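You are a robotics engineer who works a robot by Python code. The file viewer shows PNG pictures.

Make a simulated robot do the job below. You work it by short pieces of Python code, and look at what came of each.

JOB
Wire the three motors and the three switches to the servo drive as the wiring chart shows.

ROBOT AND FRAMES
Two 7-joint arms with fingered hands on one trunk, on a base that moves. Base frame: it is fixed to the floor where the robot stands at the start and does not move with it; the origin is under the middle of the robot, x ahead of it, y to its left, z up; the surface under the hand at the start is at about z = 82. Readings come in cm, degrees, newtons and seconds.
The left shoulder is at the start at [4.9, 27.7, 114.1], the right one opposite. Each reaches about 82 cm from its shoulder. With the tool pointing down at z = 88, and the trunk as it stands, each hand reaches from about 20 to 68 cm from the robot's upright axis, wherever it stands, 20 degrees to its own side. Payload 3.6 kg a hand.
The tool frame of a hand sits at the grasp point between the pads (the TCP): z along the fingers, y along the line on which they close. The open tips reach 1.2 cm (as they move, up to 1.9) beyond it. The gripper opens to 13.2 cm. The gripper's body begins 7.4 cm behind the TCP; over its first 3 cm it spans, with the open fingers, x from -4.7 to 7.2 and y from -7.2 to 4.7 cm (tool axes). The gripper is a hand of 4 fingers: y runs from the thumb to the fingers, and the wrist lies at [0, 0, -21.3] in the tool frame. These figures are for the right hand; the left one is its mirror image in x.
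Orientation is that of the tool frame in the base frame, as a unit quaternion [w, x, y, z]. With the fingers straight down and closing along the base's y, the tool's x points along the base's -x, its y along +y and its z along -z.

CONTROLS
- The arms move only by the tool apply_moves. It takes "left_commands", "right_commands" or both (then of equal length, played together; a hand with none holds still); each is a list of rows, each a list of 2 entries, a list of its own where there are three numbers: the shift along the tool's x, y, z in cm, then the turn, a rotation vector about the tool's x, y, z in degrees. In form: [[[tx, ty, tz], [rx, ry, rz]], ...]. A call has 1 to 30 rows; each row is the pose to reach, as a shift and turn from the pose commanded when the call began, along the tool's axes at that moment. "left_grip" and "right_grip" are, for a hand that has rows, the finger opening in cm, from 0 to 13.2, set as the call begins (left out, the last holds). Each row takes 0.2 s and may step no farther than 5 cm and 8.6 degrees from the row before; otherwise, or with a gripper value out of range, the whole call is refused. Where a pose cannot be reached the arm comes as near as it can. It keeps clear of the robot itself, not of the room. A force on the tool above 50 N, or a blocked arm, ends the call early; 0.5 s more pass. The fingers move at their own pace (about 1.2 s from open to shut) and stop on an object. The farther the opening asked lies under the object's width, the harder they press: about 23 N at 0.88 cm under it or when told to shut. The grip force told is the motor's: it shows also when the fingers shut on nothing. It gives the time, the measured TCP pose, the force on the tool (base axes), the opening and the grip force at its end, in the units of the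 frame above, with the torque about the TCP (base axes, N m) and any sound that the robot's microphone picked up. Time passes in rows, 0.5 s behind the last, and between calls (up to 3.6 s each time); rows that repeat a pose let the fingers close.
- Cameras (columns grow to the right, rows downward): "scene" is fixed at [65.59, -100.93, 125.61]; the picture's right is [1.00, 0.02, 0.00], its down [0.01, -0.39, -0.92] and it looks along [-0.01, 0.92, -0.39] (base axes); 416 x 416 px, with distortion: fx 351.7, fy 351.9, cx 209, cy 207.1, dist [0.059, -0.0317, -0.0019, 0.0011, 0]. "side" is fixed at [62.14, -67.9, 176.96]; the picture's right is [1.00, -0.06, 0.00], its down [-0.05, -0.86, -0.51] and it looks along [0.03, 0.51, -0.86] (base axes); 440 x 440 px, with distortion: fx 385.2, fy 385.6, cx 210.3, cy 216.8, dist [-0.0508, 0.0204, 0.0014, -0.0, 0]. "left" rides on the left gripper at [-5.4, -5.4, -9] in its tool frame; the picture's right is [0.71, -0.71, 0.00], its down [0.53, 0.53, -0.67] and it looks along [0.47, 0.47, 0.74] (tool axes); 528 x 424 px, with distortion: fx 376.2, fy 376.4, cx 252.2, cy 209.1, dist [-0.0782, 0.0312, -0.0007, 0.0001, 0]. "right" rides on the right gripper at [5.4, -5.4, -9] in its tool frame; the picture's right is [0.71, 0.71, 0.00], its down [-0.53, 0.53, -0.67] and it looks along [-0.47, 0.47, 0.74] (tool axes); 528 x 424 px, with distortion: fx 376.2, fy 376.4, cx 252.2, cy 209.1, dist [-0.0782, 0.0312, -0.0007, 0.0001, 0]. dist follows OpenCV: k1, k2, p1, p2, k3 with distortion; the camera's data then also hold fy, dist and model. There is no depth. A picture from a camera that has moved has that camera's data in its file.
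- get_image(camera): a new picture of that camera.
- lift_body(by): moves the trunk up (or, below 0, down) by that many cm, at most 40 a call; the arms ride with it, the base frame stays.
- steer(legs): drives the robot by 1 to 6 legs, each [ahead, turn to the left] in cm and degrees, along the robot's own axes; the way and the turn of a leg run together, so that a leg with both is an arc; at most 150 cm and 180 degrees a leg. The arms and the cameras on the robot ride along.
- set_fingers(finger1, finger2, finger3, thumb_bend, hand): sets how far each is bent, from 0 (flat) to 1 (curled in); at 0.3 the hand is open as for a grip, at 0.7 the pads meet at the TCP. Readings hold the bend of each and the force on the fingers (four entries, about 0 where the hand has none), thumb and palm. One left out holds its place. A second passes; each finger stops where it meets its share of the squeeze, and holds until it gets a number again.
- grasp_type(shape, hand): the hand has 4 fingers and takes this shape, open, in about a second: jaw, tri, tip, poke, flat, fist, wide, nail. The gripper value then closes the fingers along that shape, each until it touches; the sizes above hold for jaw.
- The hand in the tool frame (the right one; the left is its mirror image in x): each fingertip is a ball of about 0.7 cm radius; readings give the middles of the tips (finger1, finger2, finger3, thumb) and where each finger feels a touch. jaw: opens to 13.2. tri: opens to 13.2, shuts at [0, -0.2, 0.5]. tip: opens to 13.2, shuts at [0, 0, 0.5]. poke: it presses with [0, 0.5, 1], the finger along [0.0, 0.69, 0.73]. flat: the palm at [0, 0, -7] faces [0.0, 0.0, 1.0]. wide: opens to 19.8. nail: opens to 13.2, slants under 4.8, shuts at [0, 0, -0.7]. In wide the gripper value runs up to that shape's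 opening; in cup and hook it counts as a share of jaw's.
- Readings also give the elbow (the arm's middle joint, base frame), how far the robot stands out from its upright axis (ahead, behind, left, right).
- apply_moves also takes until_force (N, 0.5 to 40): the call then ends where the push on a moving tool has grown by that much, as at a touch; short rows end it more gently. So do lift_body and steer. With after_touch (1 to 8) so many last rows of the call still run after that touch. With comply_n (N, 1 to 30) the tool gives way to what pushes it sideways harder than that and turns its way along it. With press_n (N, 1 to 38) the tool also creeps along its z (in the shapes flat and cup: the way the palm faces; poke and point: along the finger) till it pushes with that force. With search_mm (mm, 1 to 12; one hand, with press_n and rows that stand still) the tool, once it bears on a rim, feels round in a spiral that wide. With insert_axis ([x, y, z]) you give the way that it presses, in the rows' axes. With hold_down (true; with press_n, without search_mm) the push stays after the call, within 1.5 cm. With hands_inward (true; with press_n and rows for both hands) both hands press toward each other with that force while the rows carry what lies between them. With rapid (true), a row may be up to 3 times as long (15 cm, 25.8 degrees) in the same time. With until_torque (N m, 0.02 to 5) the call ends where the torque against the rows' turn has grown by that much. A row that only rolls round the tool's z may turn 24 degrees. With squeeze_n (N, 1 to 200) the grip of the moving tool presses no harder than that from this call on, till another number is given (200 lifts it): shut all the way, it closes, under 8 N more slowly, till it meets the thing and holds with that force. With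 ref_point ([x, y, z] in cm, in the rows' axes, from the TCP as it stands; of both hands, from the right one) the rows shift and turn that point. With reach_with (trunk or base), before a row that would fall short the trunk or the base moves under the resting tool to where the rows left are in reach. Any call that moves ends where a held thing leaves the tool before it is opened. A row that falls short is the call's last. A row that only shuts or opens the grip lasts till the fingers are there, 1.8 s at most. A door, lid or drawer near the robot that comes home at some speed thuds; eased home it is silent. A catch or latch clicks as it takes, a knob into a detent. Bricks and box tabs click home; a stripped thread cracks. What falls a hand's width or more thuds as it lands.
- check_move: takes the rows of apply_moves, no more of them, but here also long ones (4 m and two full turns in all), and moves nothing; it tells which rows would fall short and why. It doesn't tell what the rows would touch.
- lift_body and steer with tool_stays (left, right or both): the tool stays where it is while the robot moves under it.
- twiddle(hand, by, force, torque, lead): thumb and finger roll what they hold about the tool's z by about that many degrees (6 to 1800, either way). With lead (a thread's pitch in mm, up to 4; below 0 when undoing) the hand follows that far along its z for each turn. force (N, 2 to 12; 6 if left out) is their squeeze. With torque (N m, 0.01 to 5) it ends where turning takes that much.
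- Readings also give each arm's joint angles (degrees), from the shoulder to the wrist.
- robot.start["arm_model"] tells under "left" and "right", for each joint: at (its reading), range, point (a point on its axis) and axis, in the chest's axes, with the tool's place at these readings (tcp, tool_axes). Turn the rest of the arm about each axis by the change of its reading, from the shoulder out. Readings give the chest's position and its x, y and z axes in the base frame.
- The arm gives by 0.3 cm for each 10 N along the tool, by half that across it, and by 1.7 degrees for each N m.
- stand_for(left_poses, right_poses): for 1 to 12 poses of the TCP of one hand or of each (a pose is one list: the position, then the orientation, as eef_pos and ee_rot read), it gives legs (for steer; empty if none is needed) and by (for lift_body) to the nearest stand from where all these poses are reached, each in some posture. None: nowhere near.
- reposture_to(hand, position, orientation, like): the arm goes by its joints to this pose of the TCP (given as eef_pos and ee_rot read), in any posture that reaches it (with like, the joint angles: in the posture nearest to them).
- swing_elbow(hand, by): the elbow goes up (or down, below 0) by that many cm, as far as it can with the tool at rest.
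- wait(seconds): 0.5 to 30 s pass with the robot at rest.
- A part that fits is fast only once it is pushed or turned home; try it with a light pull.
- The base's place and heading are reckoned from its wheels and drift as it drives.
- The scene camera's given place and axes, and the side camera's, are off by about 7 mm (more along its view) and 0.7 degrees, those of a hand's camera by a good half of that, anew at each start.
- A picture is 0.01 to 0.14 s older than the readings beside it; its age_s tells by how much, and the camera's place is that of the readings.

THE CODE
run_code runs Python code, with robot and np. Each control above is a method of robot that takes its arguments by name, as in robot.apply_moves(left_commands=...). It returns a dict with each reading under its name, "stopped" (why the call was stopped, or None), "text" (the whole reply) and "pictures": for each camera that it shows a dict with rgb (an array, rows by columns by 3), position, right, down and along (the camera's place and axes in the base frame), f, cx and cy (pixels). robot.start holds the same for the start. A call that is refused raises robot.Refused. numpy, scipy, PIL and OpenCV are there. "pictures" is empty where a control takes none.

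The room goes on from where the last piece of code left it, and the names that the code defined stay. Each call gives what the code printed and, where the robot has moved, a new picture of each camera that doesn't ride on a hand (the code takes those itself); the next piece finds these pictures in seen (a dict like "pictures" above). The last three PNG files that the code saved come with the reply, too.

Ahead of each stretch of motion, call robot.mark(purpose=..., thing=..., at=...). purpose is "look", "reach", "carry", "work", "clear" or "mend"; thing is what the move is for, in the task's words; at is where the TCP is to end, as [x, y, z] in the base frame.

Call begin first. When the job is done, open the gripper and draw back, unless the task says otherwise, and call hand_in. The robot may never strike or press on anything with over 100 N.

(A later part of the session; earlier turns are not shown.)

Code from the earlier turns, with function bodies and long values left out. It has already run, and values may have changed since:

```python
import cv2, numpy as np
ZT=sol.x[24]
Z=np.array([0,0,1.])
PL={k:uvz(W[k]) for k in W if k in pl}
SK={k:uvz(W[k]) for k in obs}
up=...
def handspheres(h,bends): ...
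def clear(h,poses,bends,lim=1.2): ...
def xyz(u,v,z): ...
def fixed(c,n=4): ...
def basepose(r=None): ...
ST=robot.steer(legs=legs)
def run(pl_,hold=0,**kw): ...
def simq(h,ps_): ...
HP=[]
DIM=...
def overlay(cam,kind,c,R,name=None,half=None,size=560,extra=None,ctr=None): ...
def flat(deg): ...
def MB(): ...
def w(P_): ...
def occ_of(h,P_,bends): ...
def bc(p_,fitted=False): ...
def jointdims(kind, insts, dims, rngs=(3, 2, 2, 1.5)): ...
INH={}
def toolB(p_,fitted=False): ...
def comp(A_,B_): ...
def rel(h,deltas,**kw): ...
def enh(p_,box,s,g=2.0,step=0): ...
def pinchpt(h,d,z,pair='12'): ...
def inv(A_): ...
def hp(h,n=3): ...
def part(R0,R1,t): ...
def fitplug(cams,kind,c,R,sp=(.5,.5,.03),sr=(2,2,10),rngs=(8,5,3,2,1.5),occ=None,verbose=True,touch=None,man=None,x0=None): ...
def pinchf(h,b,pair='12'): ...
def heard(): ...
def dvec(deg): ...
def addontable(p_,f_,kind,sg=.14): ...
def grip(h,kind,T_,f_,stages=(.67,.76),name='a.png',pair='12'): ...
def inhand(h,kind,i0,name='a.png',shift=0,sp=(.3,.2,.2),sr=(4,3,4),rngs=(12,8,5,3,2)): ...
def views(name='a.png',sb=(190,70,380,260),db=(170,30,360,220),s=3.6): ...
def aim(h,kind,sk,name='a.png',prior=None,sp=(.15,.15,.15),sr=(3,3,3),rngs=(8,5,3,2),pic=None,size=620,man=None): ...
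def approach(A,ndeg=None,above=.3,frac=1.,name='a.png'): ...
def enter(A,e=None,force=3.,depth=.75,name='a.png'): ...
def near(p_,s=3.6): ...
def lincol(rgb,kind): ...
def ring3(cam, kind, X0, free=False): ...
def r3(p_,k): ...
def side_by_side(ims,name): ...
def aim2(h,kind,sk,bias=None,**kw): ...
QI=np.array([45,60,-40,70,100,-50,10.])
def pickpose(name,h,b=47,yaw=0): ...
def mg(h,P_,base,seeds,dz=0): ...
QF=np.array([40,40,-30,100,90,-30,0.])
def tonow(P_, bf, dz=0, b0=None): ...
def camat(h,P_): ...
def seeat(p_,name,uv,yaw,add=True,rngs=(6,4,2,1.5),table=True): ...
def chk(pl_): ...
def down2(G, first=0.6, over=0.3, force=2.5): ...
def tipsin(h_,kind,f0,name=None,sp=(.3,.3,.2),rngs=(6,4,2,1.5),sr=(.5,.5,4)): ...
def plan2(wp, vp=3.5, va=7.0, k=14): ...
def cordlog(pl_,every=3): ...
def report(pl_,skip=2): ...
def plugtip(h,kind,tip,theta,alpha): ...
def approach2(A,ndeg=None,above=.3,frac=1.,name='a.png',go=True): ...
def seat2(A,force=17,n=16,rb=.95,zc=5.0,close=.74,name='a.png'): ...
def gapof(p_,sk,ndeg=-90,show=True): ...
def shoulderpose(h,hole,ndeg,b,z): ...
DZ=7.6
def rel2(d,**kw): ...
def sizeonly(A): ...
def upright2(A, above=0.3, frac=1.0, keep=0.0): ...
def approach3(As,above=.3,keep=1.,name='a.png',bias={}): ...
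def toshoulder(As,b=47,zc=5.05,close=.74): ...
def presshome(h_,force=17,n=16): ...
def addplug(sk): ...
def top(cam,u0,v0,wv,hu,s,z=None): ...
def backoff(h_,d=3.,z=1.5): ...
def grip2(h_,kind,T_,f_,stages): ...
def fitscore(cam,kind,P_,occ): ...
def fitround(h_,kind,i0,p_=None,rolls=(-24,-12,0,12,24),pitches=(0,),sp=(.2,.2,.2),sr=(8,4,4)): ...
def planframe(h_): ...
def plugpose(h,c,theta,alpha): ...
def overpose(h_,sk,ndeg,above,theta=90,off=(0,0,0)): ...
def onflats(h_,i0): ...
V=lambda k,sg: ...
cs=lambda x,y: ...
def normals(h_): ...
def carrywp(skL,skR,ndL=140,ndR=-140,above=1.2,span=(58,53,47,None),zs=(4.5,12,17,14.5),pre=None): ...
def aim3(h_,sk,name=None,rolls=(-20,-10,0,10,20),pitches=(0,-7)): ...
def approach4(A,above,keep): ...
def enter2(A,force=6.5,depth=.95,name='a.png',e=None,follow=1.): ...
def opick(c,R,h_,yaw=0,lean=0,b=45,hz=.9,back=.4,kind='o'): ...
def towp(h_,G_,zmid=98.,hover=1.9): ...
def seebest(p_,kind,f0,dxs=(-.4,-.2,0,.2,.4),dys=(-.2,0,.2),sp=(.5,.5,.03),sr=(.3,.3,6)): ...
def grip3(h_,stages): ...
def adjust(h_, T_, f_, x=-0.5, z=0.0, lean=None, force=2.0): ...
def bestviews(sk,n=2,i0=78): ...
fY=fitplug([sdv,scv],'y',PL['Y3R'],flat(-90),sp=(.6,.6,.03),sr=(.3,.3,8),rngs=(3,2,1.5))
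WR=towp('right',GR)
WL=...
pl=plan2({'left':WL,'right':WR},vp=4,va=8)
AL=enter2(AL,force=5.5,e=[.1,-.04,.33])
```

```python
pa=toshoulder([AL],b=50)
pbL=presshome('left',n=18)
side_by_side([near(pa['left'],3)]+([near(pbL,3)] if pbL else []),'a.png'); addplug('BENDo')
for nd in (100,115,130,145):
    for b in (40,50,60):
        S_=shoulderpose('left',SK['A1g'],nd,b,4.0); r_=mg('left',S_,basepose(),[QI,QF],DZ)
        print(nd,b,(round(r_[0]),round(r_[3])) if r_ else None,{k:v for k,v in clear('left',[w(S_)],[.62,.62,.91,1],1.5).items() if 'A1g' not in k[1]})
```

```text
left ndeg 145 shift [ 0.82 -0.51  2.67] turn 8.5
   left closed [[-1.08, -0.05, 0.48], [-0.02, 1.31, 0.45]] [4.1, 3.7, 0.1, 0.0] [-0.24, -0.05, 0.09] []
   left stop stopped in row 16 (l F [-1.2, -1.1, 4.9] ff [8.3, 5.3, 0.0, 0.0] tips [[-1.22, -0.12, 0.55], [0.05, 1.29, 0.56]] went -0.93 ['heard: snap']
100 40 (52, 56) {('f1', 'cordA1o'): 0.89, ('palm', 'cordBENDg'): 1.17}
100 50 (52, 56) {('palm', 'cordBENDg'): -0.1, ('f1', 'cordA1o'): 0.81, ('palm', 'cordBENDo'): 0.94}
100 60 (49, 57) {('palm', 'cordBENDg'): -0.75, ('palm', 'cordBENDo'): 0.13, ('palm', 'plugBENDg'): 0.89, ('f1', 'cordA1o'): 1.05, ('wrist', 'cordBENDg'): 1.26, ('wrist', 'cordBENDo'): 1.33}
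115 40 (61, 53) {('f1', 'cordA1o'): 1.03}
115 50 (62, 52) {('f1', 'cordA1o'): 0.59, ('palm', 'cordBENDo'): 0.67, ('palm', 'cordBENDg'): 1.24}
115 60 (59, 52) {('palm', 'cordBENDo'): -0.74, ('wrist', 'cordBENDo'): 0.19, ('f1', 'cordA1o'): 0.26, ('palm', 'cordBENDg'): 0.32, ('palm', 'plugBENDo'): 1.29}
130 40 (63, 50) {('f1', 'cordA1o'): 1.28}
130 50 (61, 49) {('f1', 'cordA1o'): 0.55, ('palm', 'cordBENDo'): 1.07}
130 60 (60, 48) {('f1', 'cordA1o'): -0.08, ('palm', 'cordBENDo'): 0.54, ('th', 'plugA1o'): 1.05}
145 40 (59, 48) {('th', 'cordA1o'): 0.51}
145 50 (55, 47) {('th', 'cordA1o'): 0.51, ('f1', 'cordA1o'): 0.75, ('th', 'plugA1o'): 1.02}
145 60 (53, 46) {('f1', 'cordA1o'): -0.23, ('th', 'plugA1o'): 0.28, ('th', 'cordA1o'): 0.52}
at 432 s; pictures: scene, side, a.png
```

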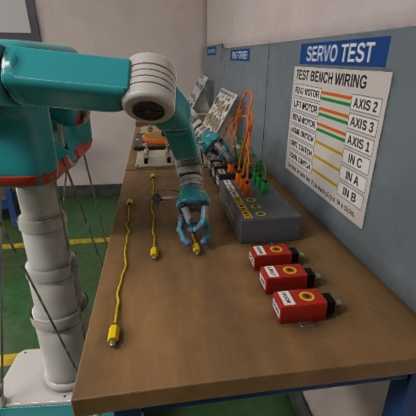

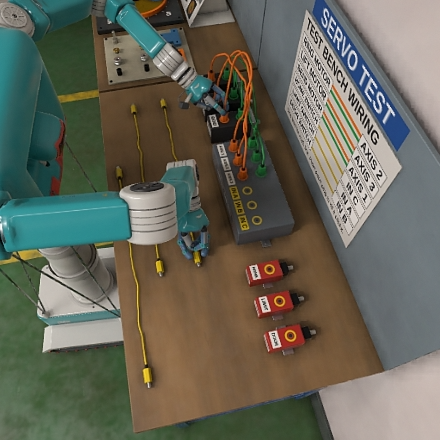

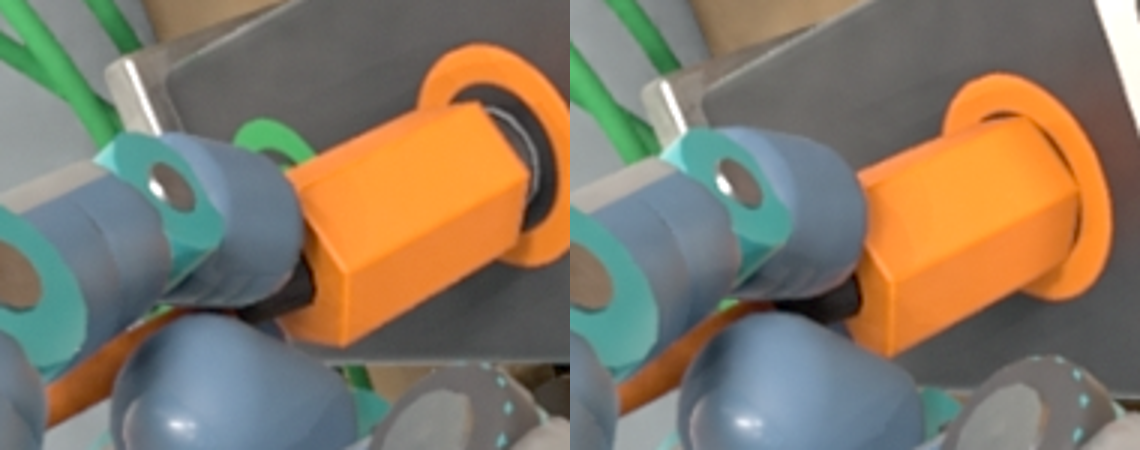

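```python
h='left'; OS=[.6,.6,.91,1]
def sp_(u,v,z,nd,b=50): return shoulderpose('left',[u,v,0],nd,b,z)
def minclear(P_,bends=OS,skip=('A1g',)):
    c=clear('left',[w(P_)],bends,2.5); c={k:v for k,v in c.items() if not any(s in k[1] for s in skip)}
    return (min(c.values()),next(iter(c))) if c else (2.5,None)
for u in (68,70,72,74,76,77.3):
    o=[]
    for nd in (135,145,155,165,175):
        for v in np.arange(-4.5,4,.5):
            m=minclear(sp_(u,v,94.2 if u<77 else 93.6,nd)); o.append((m[0],nd,v,m[1]))
    o.sort(key=lambda x:-x[0]); print(u,o[:4])
print(minclear(shoulderpose('left',SK['A1g'],137,50,4.0)),minclear(shoulderpose('left',SK['A1g'],137,50,3.6),[.67,.67,.91,1]))
```

```text
68 [(2.5, 135, np.float64(-4.5), None), (2.5, 135, np.float64(-4.0), None), (2.5, 135, np.float64(-3.5), None), (2.5, 135, np.float64(-3.0), None)]
70 [(2.5, 135, np.float64(-2.5), None), (2.5, 135, np.float64(-2.0), None), (2.5, 135, np.float64(-1.5), None), (2.5, 135, np.float64(-1.0), None)]
72 [(2.5, 135, np.float64(0.0), None), (2.5, 135, np.float64(0.5), None), (2.5, 145, np.float64(0.0), None), (2.47, 155, np.float64(0.5), ('f2', 'cordBENDo'))]
74 [(2.01, 155, np.float64(1.0), ('f2', 'cordBENDo')), (1.99, 145, np.float64(0.5), ('f3', 'cordBENDo')), (1.94, 165, np.float64(1.0), ('f2', 'cordBENDo')), (1.89, 155, np.float64(0.5), ('f1', 'cordA1o'))]
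76 [(2.18, 165, np.float64(1.0), ('f1', 'cordA1o')), (2.1, 175, np.float64(1.0), ('f1', 'cordA1o')), (2.0, 175, np.float64(1.5), ('f2', 'cordBENDo')), (1.78, 165, np.float64(1.5), ('f3', 'cordBENDo'))]
77.3 [(2.32, 175, np.float64(1.0), ('f2', 'cordBENDg')), (2.02, 175, np.float64(0.5), ('f1', 'cordA1o')), (1.95, 165, np.float64(0.5), ('f1', 'cordA1o')), (1.91, 175, np.float64(1.5), ('f2', 'cordBENDg'))]
(0.6, ('f1', 'cordA1o')) (0.26, ('f1', 'cordA1o'))
at 432 s; pictures: none, as the robot has not moved
```

```python
hA=SK['A1g']+[-.05,.15,.08]; Pp=shoulderpose('left',hA,135,48,4.05); nb=dvec(135)
W=[backoff('left',3.2,1.2),sp_(68.6,5.5,94.6,143),sp_(71.5,.8,94.4,140),sp_(74.7,-1.4,94.,137,49),(Pp[0]+nb*2.2+[0,0,.5],Pp[1])]
pl=plan2({h:W},vp=2.2,va=6); simq(h,pl[h]); cl=clear(h,pl[h][2:],OS,1.2); print(cl)
if not [1 for k,v in cl.items() if v<.3 and 'cord' not in k[1]]:
    robot.mark(purpose='clear',thing='orange plug in BEND motor',at=list(map(float,xyz(*W[0][0]))))
    pinchf(h,.59)
    robot.mark(purpose='reach',thing='green plug in AXIS 1, to press it fully home',at=list(map(float,xyz(*Pp[0]))))
    pl=plan2({h:W},vp=2.2,va=6); run(pl,hold=1); print(ST['stopped'],ST[h+'_contact_force'],ST[h+'_finger forces'])
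    p1=hp(h); im=gapof(p1,'A1g',90)
    side_by_side([enh(p1,(0,0,528,424),1.4,g=1.6)]+([im] if im else []),'a.png')
```

```text
left rows 12 end q [ 64.  48. -73.  89.  58. -32.  71.] err 0.00 margin 27 elbow min z 113 end [ 48.  31. 114.]
{('f1', 'cordA1o'): -0.27, ('f1tip', 'cordA1o'): 0.65, ('palm', 'cordBENDo'): 0.8, ('f3', 'cordBENDo'): 1.01}
None [-0.1, 0.0, 0.6] [0.0, 0.0, 0.0, 0.1, 0.0, 0.0]
A1g ring n 0 gap [-0.    0.02  0.17] axis [-0.002  0.02  -1.   ]
at 437 s; pictures: scene, side, a.png
```

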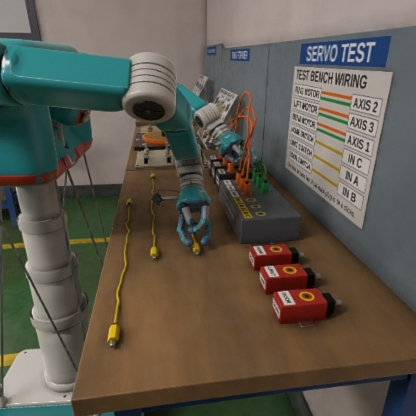

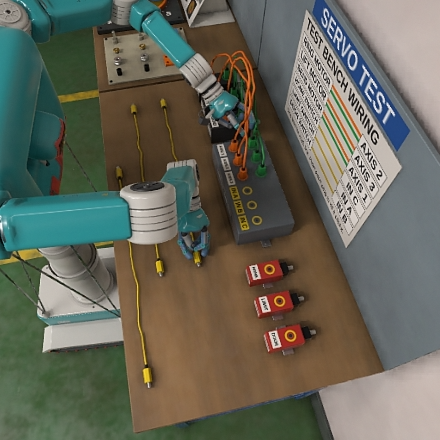

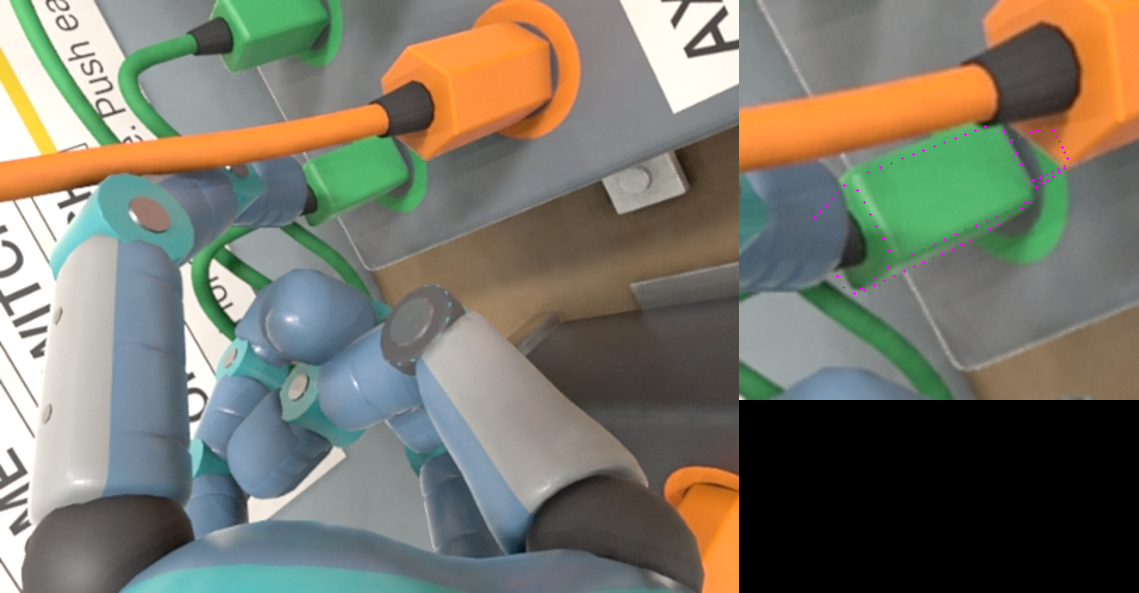

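```python
cam=bc(p1); T1=toolB(p1); n_=dvec(90); Rg=np.c_[-Z,np.cross(n_,-Z),n_]; out=[]
for dv in (-.2,0,.2):
    for dz in (0,.2):
        f_=fitplug([cam],'g',SK['A1g']+[0,.1+dv,1.6+dz],Rg,sp=(.15,.25,.25),sr=(2,1.5,1.5),rngs=(6,4,2,1.5),verbose=False,occ=occ_of(h,T1,ST[h+'_bend'])); out.append((fitscore(cam,'g',f_,None),f_))
out.sort(key=lambda x:-x[0]); f_=out[0][1]; print([round(o[0]) for o in out],(f_[0]-SK['A1g']).round(2))
topc=f_[0]+[0,0,1.48]; dl=topc+[0,0,.88]-(T1[0]+T1[1]@pinchpt(h,.95,.7)); print(dl)
robot.mark(purpose='work',thing='green plug in AXIS 1, pressed fully home',at=list(map(float,xyz(*(T1[0]+dl-[0,0,.3])))))
rel(h,[dl*.25,dl*.6,dl*.9,dl],until_force=4); print(ST['stopped'])
pinchf(h,.74); print('  closed',ST[h+'_fingertips'][:2],ST[h+'_finger forces'][:4],ST[h+'_mean force'],heard())
pa=hp(h,2); near(pa).save('a.png')
```

```text
[33, 31, 31, 30, 21, 20] [-0.03  0.18  1.61]
[ 1.55838078 -1.52024639 -0.66527857]
None
  closed [[-0.92, 0.06, 0.5], [0.05, 1.31, 0.54]] [5.4, 3.5, 0.0, 0.1] [-0.1, 0.25, 0.28] []
at 440 s; pictures: scene, side, a.png
```

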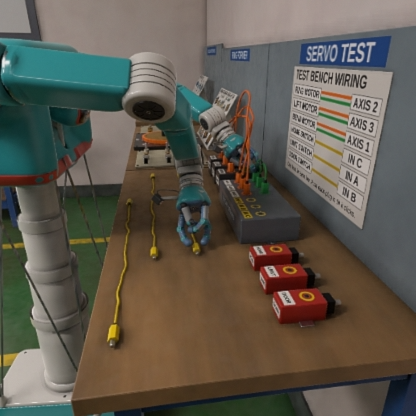

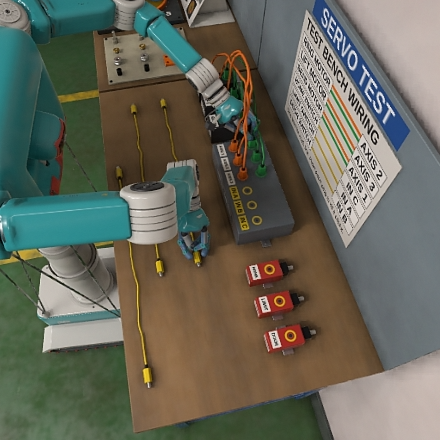

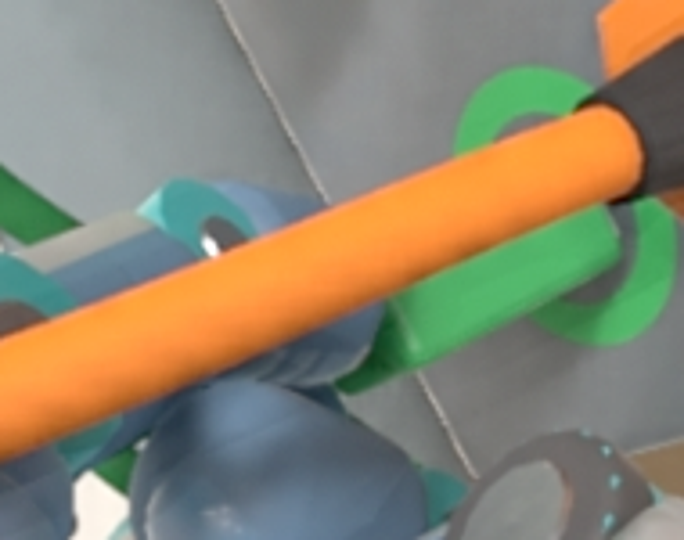

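```python
pb=presshome('left',n=12); side_by_side([near(pa,2.8),near(pb,2.8)],'a.png')
sdv=fixed('side',8); scv=fixed('scene',8)
fYL=fitplug([sdv,scv],'y',PL['Y3L'],flat(90),sp=(.6,.6,.03),sr=(.3,.3,8),rngs=(3,2,1.5)); print(fYL[0],PL['Y3L'],np.degrees(np.arctan2(fYL[1][1,0],fYL[1][0,0])))
GL=opick(PL['Y3L'],flat(90),'left',0,0,hz=.76,kind='y',b=46); Pb=sp_(66,6,96,143)
W=[(Pp[0]+nb*2.2+[0,0,.6],Pp[1]),sp_(74.4,-1.0,94.2,137,49),sp_(71,1.5,94.6,140),Pb,(np.array([59,15,97.]),part(Pb[1],GL[1],.5)),(GL[0]+[0,-.5,6],GL[1]),up(GL,1.7)]
pl=plan2({h:W},vp=3.2,va=8); simq(h,pl[h]); print(clear(h,pl[h][2:],OS,1.2))
```

```text
left stop stopped in row 10 (l F [-2.9, 1.1, 4.3] ff [10.3, 4.8, 0.1, 0.0] tips [[-0.92, 0.06, 0.5], [-0.06, 1.15, 0.49]] went -0.07 []
  fit y d [-0.54  0.22 -0.   -0.01  0.01 -2.75] n [(107, 110), (30, 104)] rms 0.53
[55.96888059 24.31487288 82.69910632] [56.1925914  24.85965025 82.69995287] 87.25321498767805
left rows 23 end q [  79.   52. -111.  105.   70.  -94.   37.] err 0.00 margin 15 elbow min z 114 end [ 49.  31. 120.]
{}
at 442 s; pictures: scene, side, a.png
```

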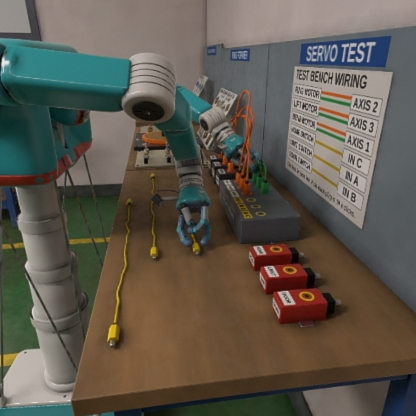

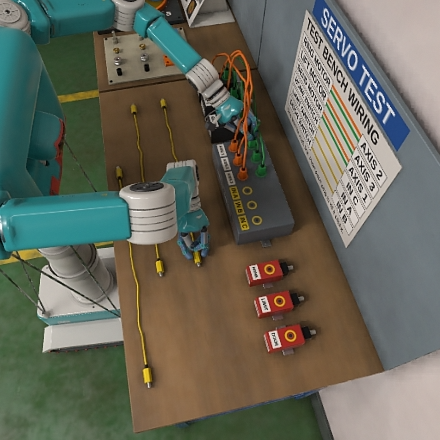

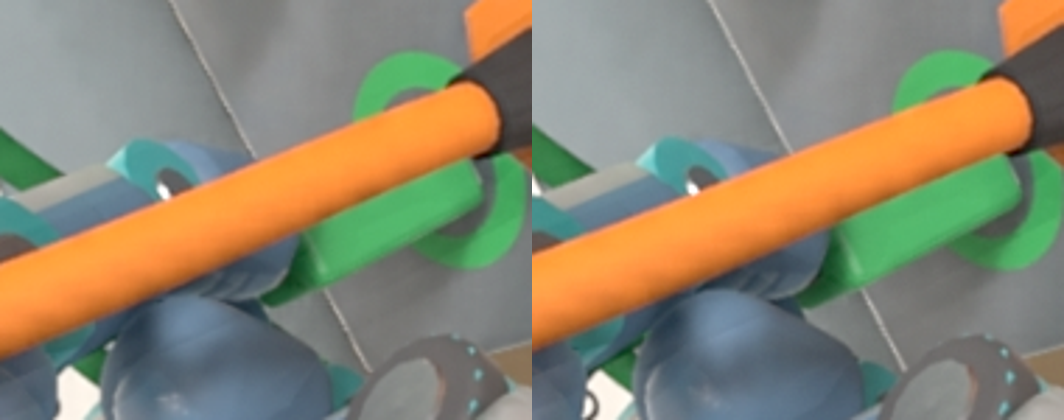

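```python
robot.mark(purpose='clear',thing='green plug in AXIS 1',at=list(map(float,xyz(*Pb[0]))))
pinchf(h,.589)
robot.mark(purpose='reach',thing='both plugs of the first yellow lead',at=list(map(float,xyz(*GL[0]))))
pl=plan2({h:W},vp=3.2,va=8); run(pl,hold=1); print(ST['stopped'],ST['left_fingertips'][:2],ST['right_fingertips'][:2])
KIND={'left':'y','right':'y'}
pR=hp('right'); pL=hp('left')
fR=seebest(pR,'y',(np.r_[fY[0][:2],ZT+.753],fY[1]),dys=(-.3,0,.3),dxs=(-.5,-.25,0,.25,.5)); fL=seebest(pL,'y',(np.r_[PL['Y3L'][:2],ZT+.753],flat(90)),dys=(-.3,0,.3),dxs=(-.5,-.25,0,.25,.5))
side_by_side([overlay(bc(pL),'y',*fL,size=560),overlay(bc(pR),'y',*fR,size=560)],'a.png')
```

```text
None [[-2.78, 0.06, 0.49], [0.03, 2.56, 0.46]] [[2.5, 0.01, 0.64], [0.01, 2.55, 0.59]]
   right [39, 38, 21, 20, 20, 19] [ 55.93 -34.09  82.79] yaw -90.3
   left [41, 41, 41, 41, 36, 30] [56.28 24.94 82.8 ] yaw 90.0
at 449 s; pictures: scene, side, a.png
```

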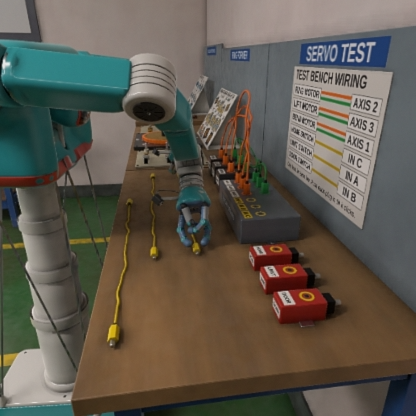

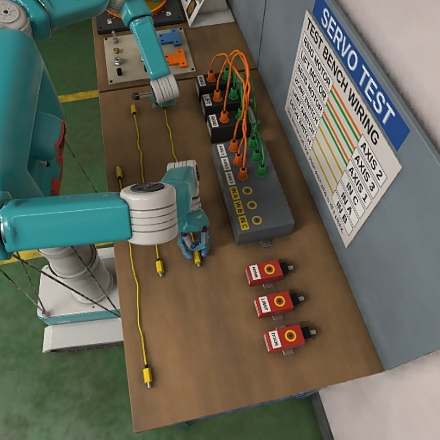

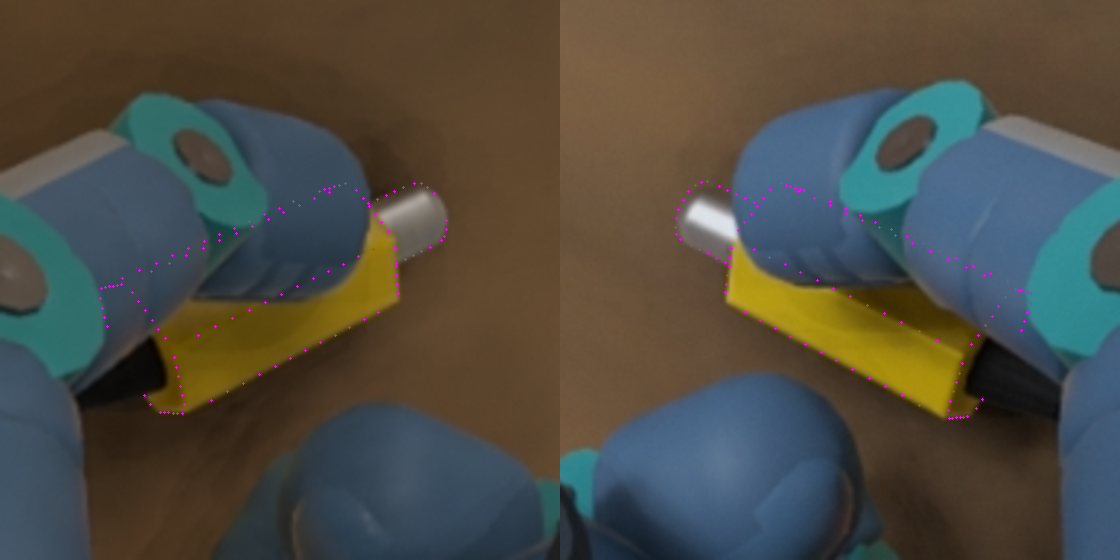

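```python
GR=opick(*fR,'right',0,0,back=.55,hz=.72,kind='y',b=47); GL=opick(*fL,'left',0,0,back=.55,hz=.72,kind='y',b=47)
down2({'right':GR,'left':GL},over=0.2,first=.5,force=2.5)
TR,fR2,i1=tipsin('right','y',fR,sr=(4,.5,4)); TL,fL2,i2=tipsin('left','y',fL,sr=(4,.5,4)); side_by_side([i2,i1],'a.png'); normals('right'); normals('left')
```

```text
stopped in row 10 (left hand): the force on the tool changed by as much as was asked; the commanded pose now lies on the row's line, as far along as the tool got
right left to go [-0.09  0.07 -0.07] ff [0.0, 0.1, 0.0, 0.0] F [0.4, -0.1, 0.0]
left left to go [0.06 0.16 0.05] ff [1.6, 1.5, 0.0, 0.1] F [0.4, -1.0, 3.5]
  fit y d [ 0.18  0.18 -0.09 -0.85  0.06  0.08] n [(75, 94)] rms 0.39
right tips in plug frame [[-0.75, -1.71, 0.18], [-0.86, 1.7, 0.19]] plug [ 56.1  -34.27  82.71]
  fit y d [-0.02 -0.02 -0.16 -0.4  -0.02 -0.47] n [(73, 96)] rms 0.34
left tips in plug frame [[-0.79, 1.98, 0.03], [-0.85, -1.76, 0.09]] plug [56.3  24.93 82.64]
   right normals [] width None ff [0.0, 0.1] F None
   left normals [[-0.01, -0.28, -0.7], [0.08, -0.2, -0.8]] width 3.83 ff [1.6, 1.5] F None
at 452 s; pictures: scene, side, a.png
```

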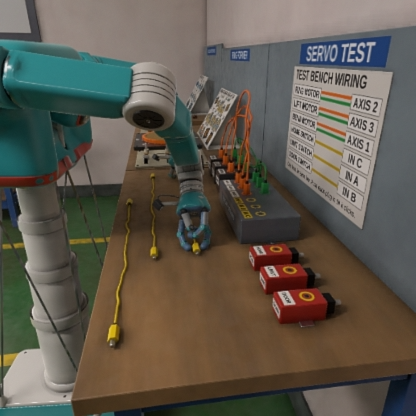

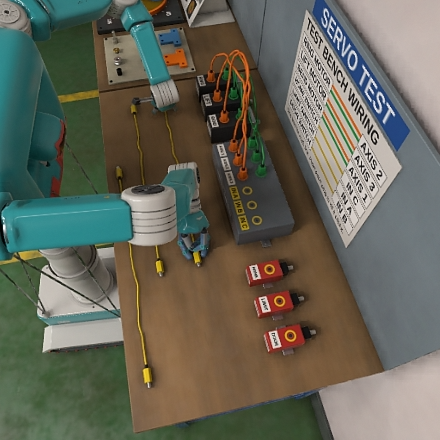

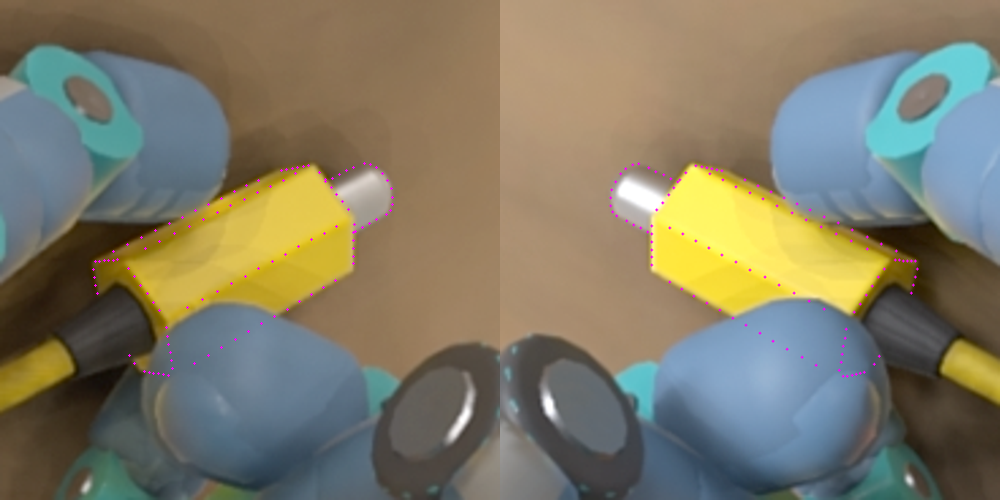

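```python
pYL,pYR=HP[-1],HP[-2]
rel('right',[[0,-.02*i,-.06*i] for i in range(1,5)],until_force=2); print((ST['stopped'] or '')[:30],ST['right_finger forces'][:2])
TR,fR2,i1=tipsin('right','y',fR2,sr=(4,.5,4)); pYR2=HP[-1]
grip3('right',(.675,.80)); grip3('left',(.675,.80))
INH['right'],i1,_=fitround('right','y',comp(inv(TR),fR2),sp=(.3,.3,.25),sr=(8,3,4)); INH['left'],i2,_=fitround('left','y',comp(inv(TL),fL2),sp=(.3,.3,.25),sr=(8,3,4)); side_by_side([i2,i1],'a.png')
```

```text
stopped in row 4 (right hand): [1.7, 1.1]
  fit y d [-0.12  0.02 -0.1  -0.06  0.05 -0.03] n [(82, 95)] rms 0.36
right tips in plug frame [[-0.7, -1.76, 0.16], [-0.67, 1.5, 0.24]] plug [ 56.12 -34.15  82.61]
  right 0.675 [[1.81, 0.01, 0.72], [-0.08, 2.04, 0.62]]
   right normals [[0.43, 0.17, -0.06], [-0.64, 0.04, -0.11]] width 1.71 ff [2.2, 2.2] F [-0.02, 0.0, 0.6]
  right 0.8 [[1.78, -0.05, 0.8], [0.05, 1.9, 0.8]]
   right normals [[0.44, 0.06, 0.05], [-0.34, -0.08, 0.04]] width 1.83 ff [6.0, 6.2] F [-0.04, 0.35, 0.83]
  left 0.675 [[-2.08, -0.1, 0.72], [-0.02, 2.24, 0.57]]
   left normals [] width None ff [0.2, 0.1] F [-0.01, 0.08, 1.04]
  left 0.8 [[-1.44, -0.02, 0.48], [0.03, 1.79, 0.55]]
   left normals [[0.42, 0.22, -0.43], [-0.47, 0.19, -0.32]] width 1.45 ff [8.5, 8.9] F [0.16, -0.42, -0.15]
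   right scores [(44, -12, 0), (42, 0, 0), (40, 12, 0), (28, -24, 0), (25, 24, 0)]
   touch in plug frame [[-0.43, -0.87, 0.03], [-0.47, 0.85, -0.02]] axis [-0.505 -0.497  0.706] c [0.69 0.73 1.14]
   left scores [(33, 0, 0), (32, -12, 0), (28, 12, 0), (27, -24, 0), (22, 24, 0)]
   touch in plug frame [[0.02, 0.72, 0.16], [-0.05, -0.72, 0.04]] axis [ 0.558 -0.469  0.685] c [-0.84  0.99  1.01]
at 457 s; pictures: scene, side, a.png
```

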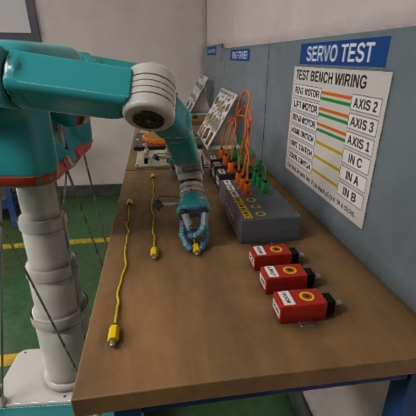

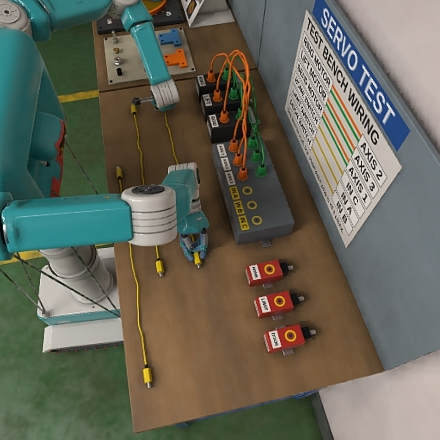

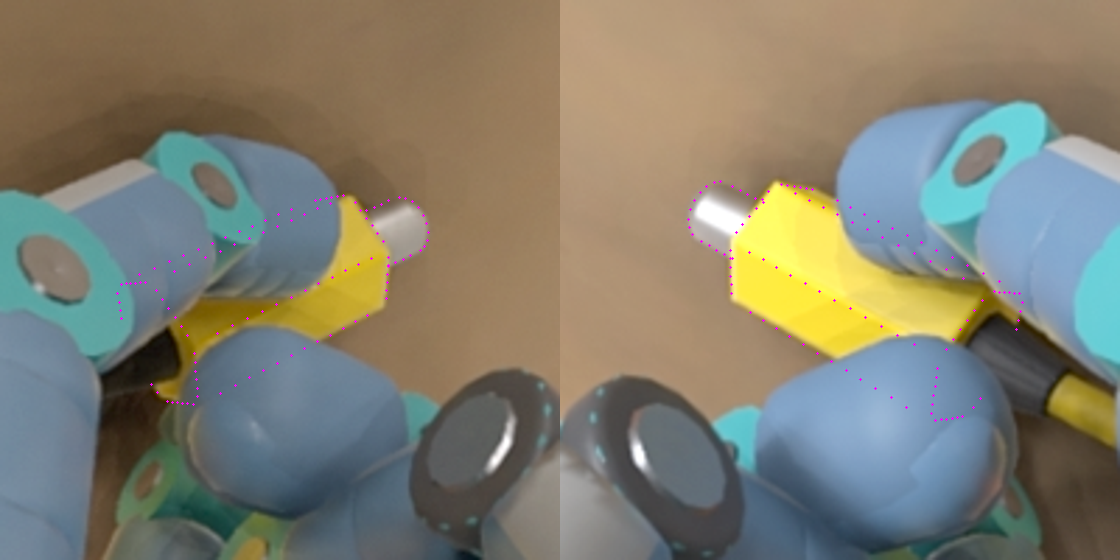

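```python
pinchf('right',.84); print(ST['right_fingertips'][:2]); normals('right')
ins=[]
for p_,f_ in ((pYL,fL2),(pYR,fR2),(pYR2,fR2)):
    cam=bc(p_); occ=occ_of(p_['hand'],toolB(p_),[.59,.59,.91,1]); f_=fitplug([cam],'y',*f_,sp=(.3,.3,.3),sr=(1,1,3),rngs=(6,4,2),occ=occ,verbose=False)
    ins.append((cam,f_[0],f_[1],np.array([.5,.5,.5]),np.array([1,1,4.]),occ,False))
D0=dict(DIM['y']); r_=jointdims('y',ins,['R','pl','pr'])
side_by_side([overlay(it[0],'y',*f_,size=420,half=75) for it,f_ in zip(ins,r_)],'a.png'); print([f_[0].round(2) for f_ in r_])
```

```text
[[1.78, -0.05, 0.8], [0.04, 1.84, 0.76]]
   right normals [[0.42, 0.08, 0.03], [-0.3, -0.07, -0.13]] width 1.85 ff [9.6, 9.6] F [-0.48, 1.01, 1.56]
{'L': 3.0, 'R': 0.858, 'pl': 1.04, 'pr': 0.378} [0.01  0.026 0.013]
[[-0.03  0.05  0.05  0.11 -0.47 -0.15]
 [-0.03 -0.05  0.05  0.08 -0.22  0.42]
 [-0.03 -0.04  0.04 -0.05 -0.29  0.3 ]]
[array([56.27, 24.92, 82.66]), array([ 56.07, -34.25,  82.74]), array([ 56.09, -34.13,  82.64])]
at 458 s; pictures: scene, side, a.png
```

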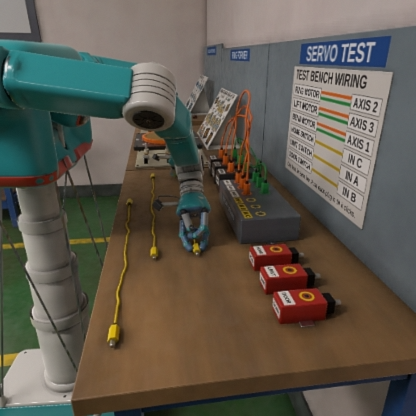

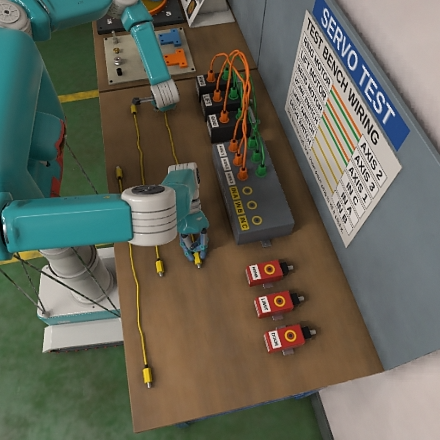

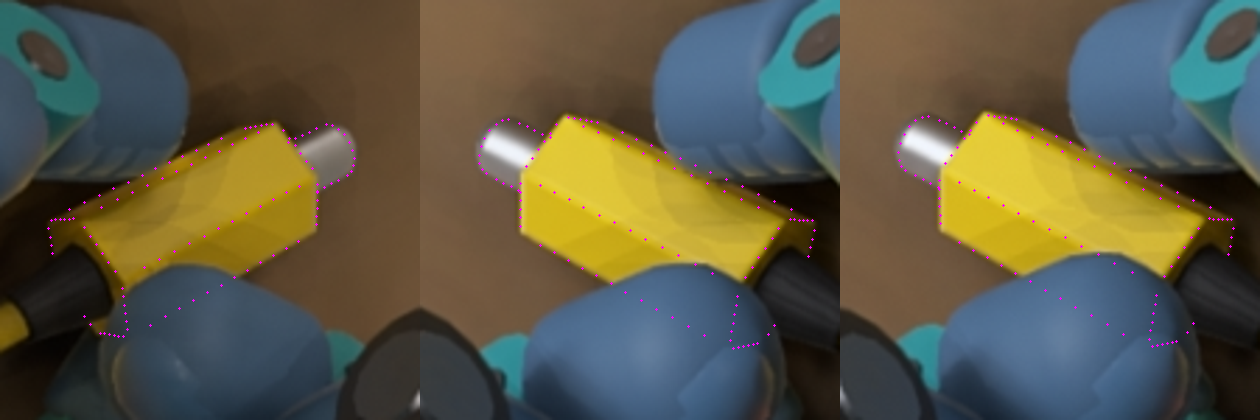

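```python
INH['right'],i1,_=fitround('right','y',INH['right'],rolls=(-8,0,8)); INH['left'],i2,_=fitround('left','y',INH['left'],rolls=(-8,0,8))
def handgap(pl_):
    nL,CL,rL=handspheres('left',ST['left_bend']); nR,CR,rR=handspheres('right',ST['right_bend']); m=(99,)
    for a,b in zip(pl_['left'],pl_['right']):
        D_=np.linalg.norm((CL@a[1].T+a[0])[:,None]-(CR@b[1].T+b[0])[None],axis=2)-rL[:,None]-rR[None]; i,j=np.unravel_index(D_.argmin(),D_.shape); m=min(m,(round(D_[i,j],1),nL[i],nR[j]))
    print('   hands apart',m)
WL=[plugpose('left',[56.3,23.5,87.5],3,90),plugpose('left',[56.5,13,95],32,96),plugpose('left',[59,-6,100],65,108),plugpose('left',[66,-22,99],86,122),overpose('left','INC',130,3.4,off=(-.6,.8,0)),overpose('left','INC',130,1.2)]
WR=[plugpose('right',[56.1,-34,87.5],3,-90),plugpose('right',[56.5,-39.5,95],32,-96),plugpose('right',[59,-48,99],65,-110),plugpose('right',[66,-47.5,97],86,-126),overpose('right','HOME',-135,3.4,off=(-.6,-.8,0)),overpose('right','HOME',-135,1.2)]
pl=plan2({'left':WL,'right':WR}); report(pl,2); cordlog(pl); handgap(pl); ok=chk(pl)
for h_,sk,nd in (('left','INC',130),('right','HOME',-135)):
    for th in (90,100,108): print(h_,th,clear(h_,[w(overpose(h_,sk,nd,-.6,theta=th))],ST[h_+'_bend'],1.2))
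```

```text
right scores [(41, 0, 0), (40, -8, 0), (40, 8, 0)]
   touch in plug frame [[-0.53, -0.92, 0.1], [-0.46, 0.92, -0.03]] axis [-0.506 -0.504  0.7  ] c [0.66 0.73 1.18]
   left scores [(33, 8, 0), (33, -8, 0), (33, 0, 0)]
   touch in plug frame [[0.04, 0.74, 0.12], [-0.06, -0.74, 0.08]] axis [ 0.567 -0.517  0.641] c [-0.9   0.97  0.97]
left rows 23 end q [ 73.   8. -75.  59.  48. -34.  81.] err 0.00 margin 20 elbow min z 111 end [ 50.  10. 111.]
   clear {}
right rows 23 end q [ 51.  57. -59.  74. 106. -38.   3.] err 0.00 margin 22 elbow min z 112 end [ 34. -62. 112.]
   clear {}
   [56. 25. 84.] [ 56. -34.  84.] dist 54.0 angles [2. 2.] need 54.0
   [56. 20. 91.] [ 56. -35.  91.] dist 50.8 angles [15. 12.] need 50.8
   [56. 13. 95.] [ 56. -39.  95.] dist 48.5 angles [32. 32.] need 48.7
   [57.  4. 98.] [ 57. -45.  98.] dist 45.4 angles [52. 50.] need 46.1
   [ 59.  -6. 100.] [ 59. -48.  99.] dist 39.8 angles [68. 66.] need 41.3
   [ 62. -16. 100.] [ 62. -48.  98.] dist 31.2 angles [82. 77.] need 33.7
   [ 68. -24.  98.] [ 68. -47.  96.] dist 22.9 angles [94. 83.] need 26.1
   [ 73. -30.  94.] [ 73. -43.  91.] dist 14.1 angles [102.  78.] need 17.6
   [ 73. -30.  93.] [ 73. -43.  90.] dist 13.3 angles [103.  77.] need 16.9
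   hands apart (np.float64(9.2), 'f1', 'f1')
every row is in reach
left 90 {}
left 100 {('f3', 'drive'): 0.33, ('th', 'drive'): 0.89}
left 108 {('f3', 'drive'): -0.46, ('palm', 'drive'): 0.08, ('th', 'drive'): 0.1, ('f1tip', 'drive'): 1.2}
right 90 {}
right 100 {}
right 108 {('f3', 'LIMIT'): 0.77, ('th', 'HOME'): 1.12}
at 458 s; pictures: scene, side
```

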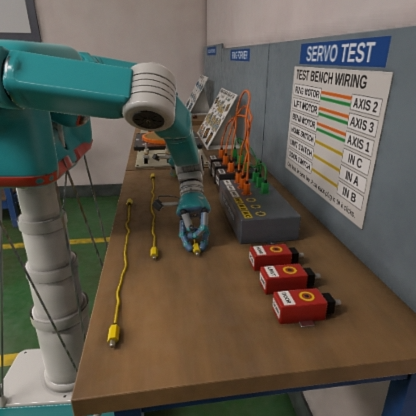

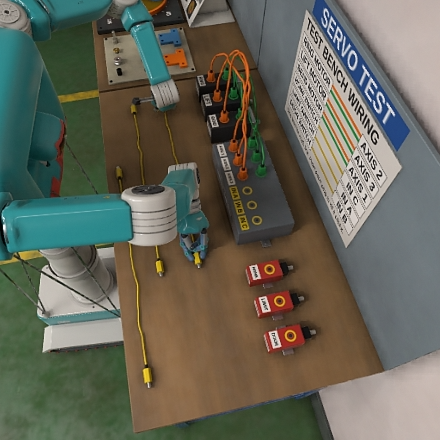

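```python
robot.mark(purpose='carry',thing='first yellow lead to IN C and HOME switch',at=list(map(float,xyz(*WR[-1][0]))))
run(pl,hold=1); print(ST['stopped'],ST['left_contact_force'],ST['right_contact_force']); normals('left'); normals('right')
AL=aim3('left','INC',pitches=(0,-8,8)); AR=aim3('right','HOME',pitches=(0,-8,8))
side_by_side([AL['im'],AR['im']],'a.png')
views('b.png',sb=(180,110,360,310),db=(190,130,350,330),s=3.2)
```

```text
None [0.1, -0.1, 0.2] [-0.7, -0.8, -0.4]
   left normals [[0.7, -0.16, -0.31], [-0.1, -0.53, -0.2]] width 1.49 ff [8.7, 8.8] F None
   right normals [[0.61, 0.27, -0.25], [-0.03, 0.58, -0.2]] width 1.42 ff [6.9, 6.8] F None
   left scores [(46, 0, -8), (46, 10, -8), (44, -10, -8), (43, 10, 0), (42, 0, 0)]
   touch in plug frame [[0.11, 0.74, 0.04], [-0.05, -0.74, 0.16]] axis [ 0.644 -0.599  0.476] c [-0.82  1.01  1.11]
  fit y d [ 0.01 -0.01 -0.01 -0.04 -0.32  0.19] n [(62, 90)] rms 0.37
  ring INC [-0.02  0.27  0.  ] n 66 r 1.106 rms 0.004
  tip-hole [-0.27  0.17  1.24] by ring size [-0.21  0.16  1.18] axis [-0.137  0.153 -0.979] n [-0.597  0.776  0.205] ray [ 0.76 -0.1  -0.64]
  touch in plug frame [[0.11, 0.75, 0.05], [-0.06, -0.73, 0.18]]
  ring3 [-0.11  0.28  0.07] n 75 rms 0.004
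  corrected tip-hole [-0.19  0.16  1.17]
   right scores [(44, -10, -8), (44, 0, -8), (36, 0, 0), (36, 10, -8), (30, 20, -8)]
   touch in plug frame [[-0.22, -0.67, -0.05], [-0.35, 0.7, 0.29]] axis [-0.609 -0.626  0.488] c [0.75 0.74 1.43]
  fit y d [ 0.01  0.02 -0.02  0.45 -0.66 -0.48] n [(56, 97)] rms 0.31
  ring HOME [-0.21  0.38  0.  ] n 63 r 1.098 rms 0.006
  tip-hole [-0.22 -0.76  0.89] by ring size [-0.23 -0.76  0.91] axis [-0.206 -0.176 -0.962] n [-0.635 -0.724  0.269] ray [ 0.75  0.08 -0.66]
  touch in plug frame [[-0.23, -0.7, -0.02], [-0.37, 0.68, 0.31]]
  ring3 [-0.2   0.39 -0.  ] n 76 rms 0.005
  corrected tip-hole [-0.05 -0.74  0.75]
at 463 s; pictures: scene, side, a.png, b.png
```

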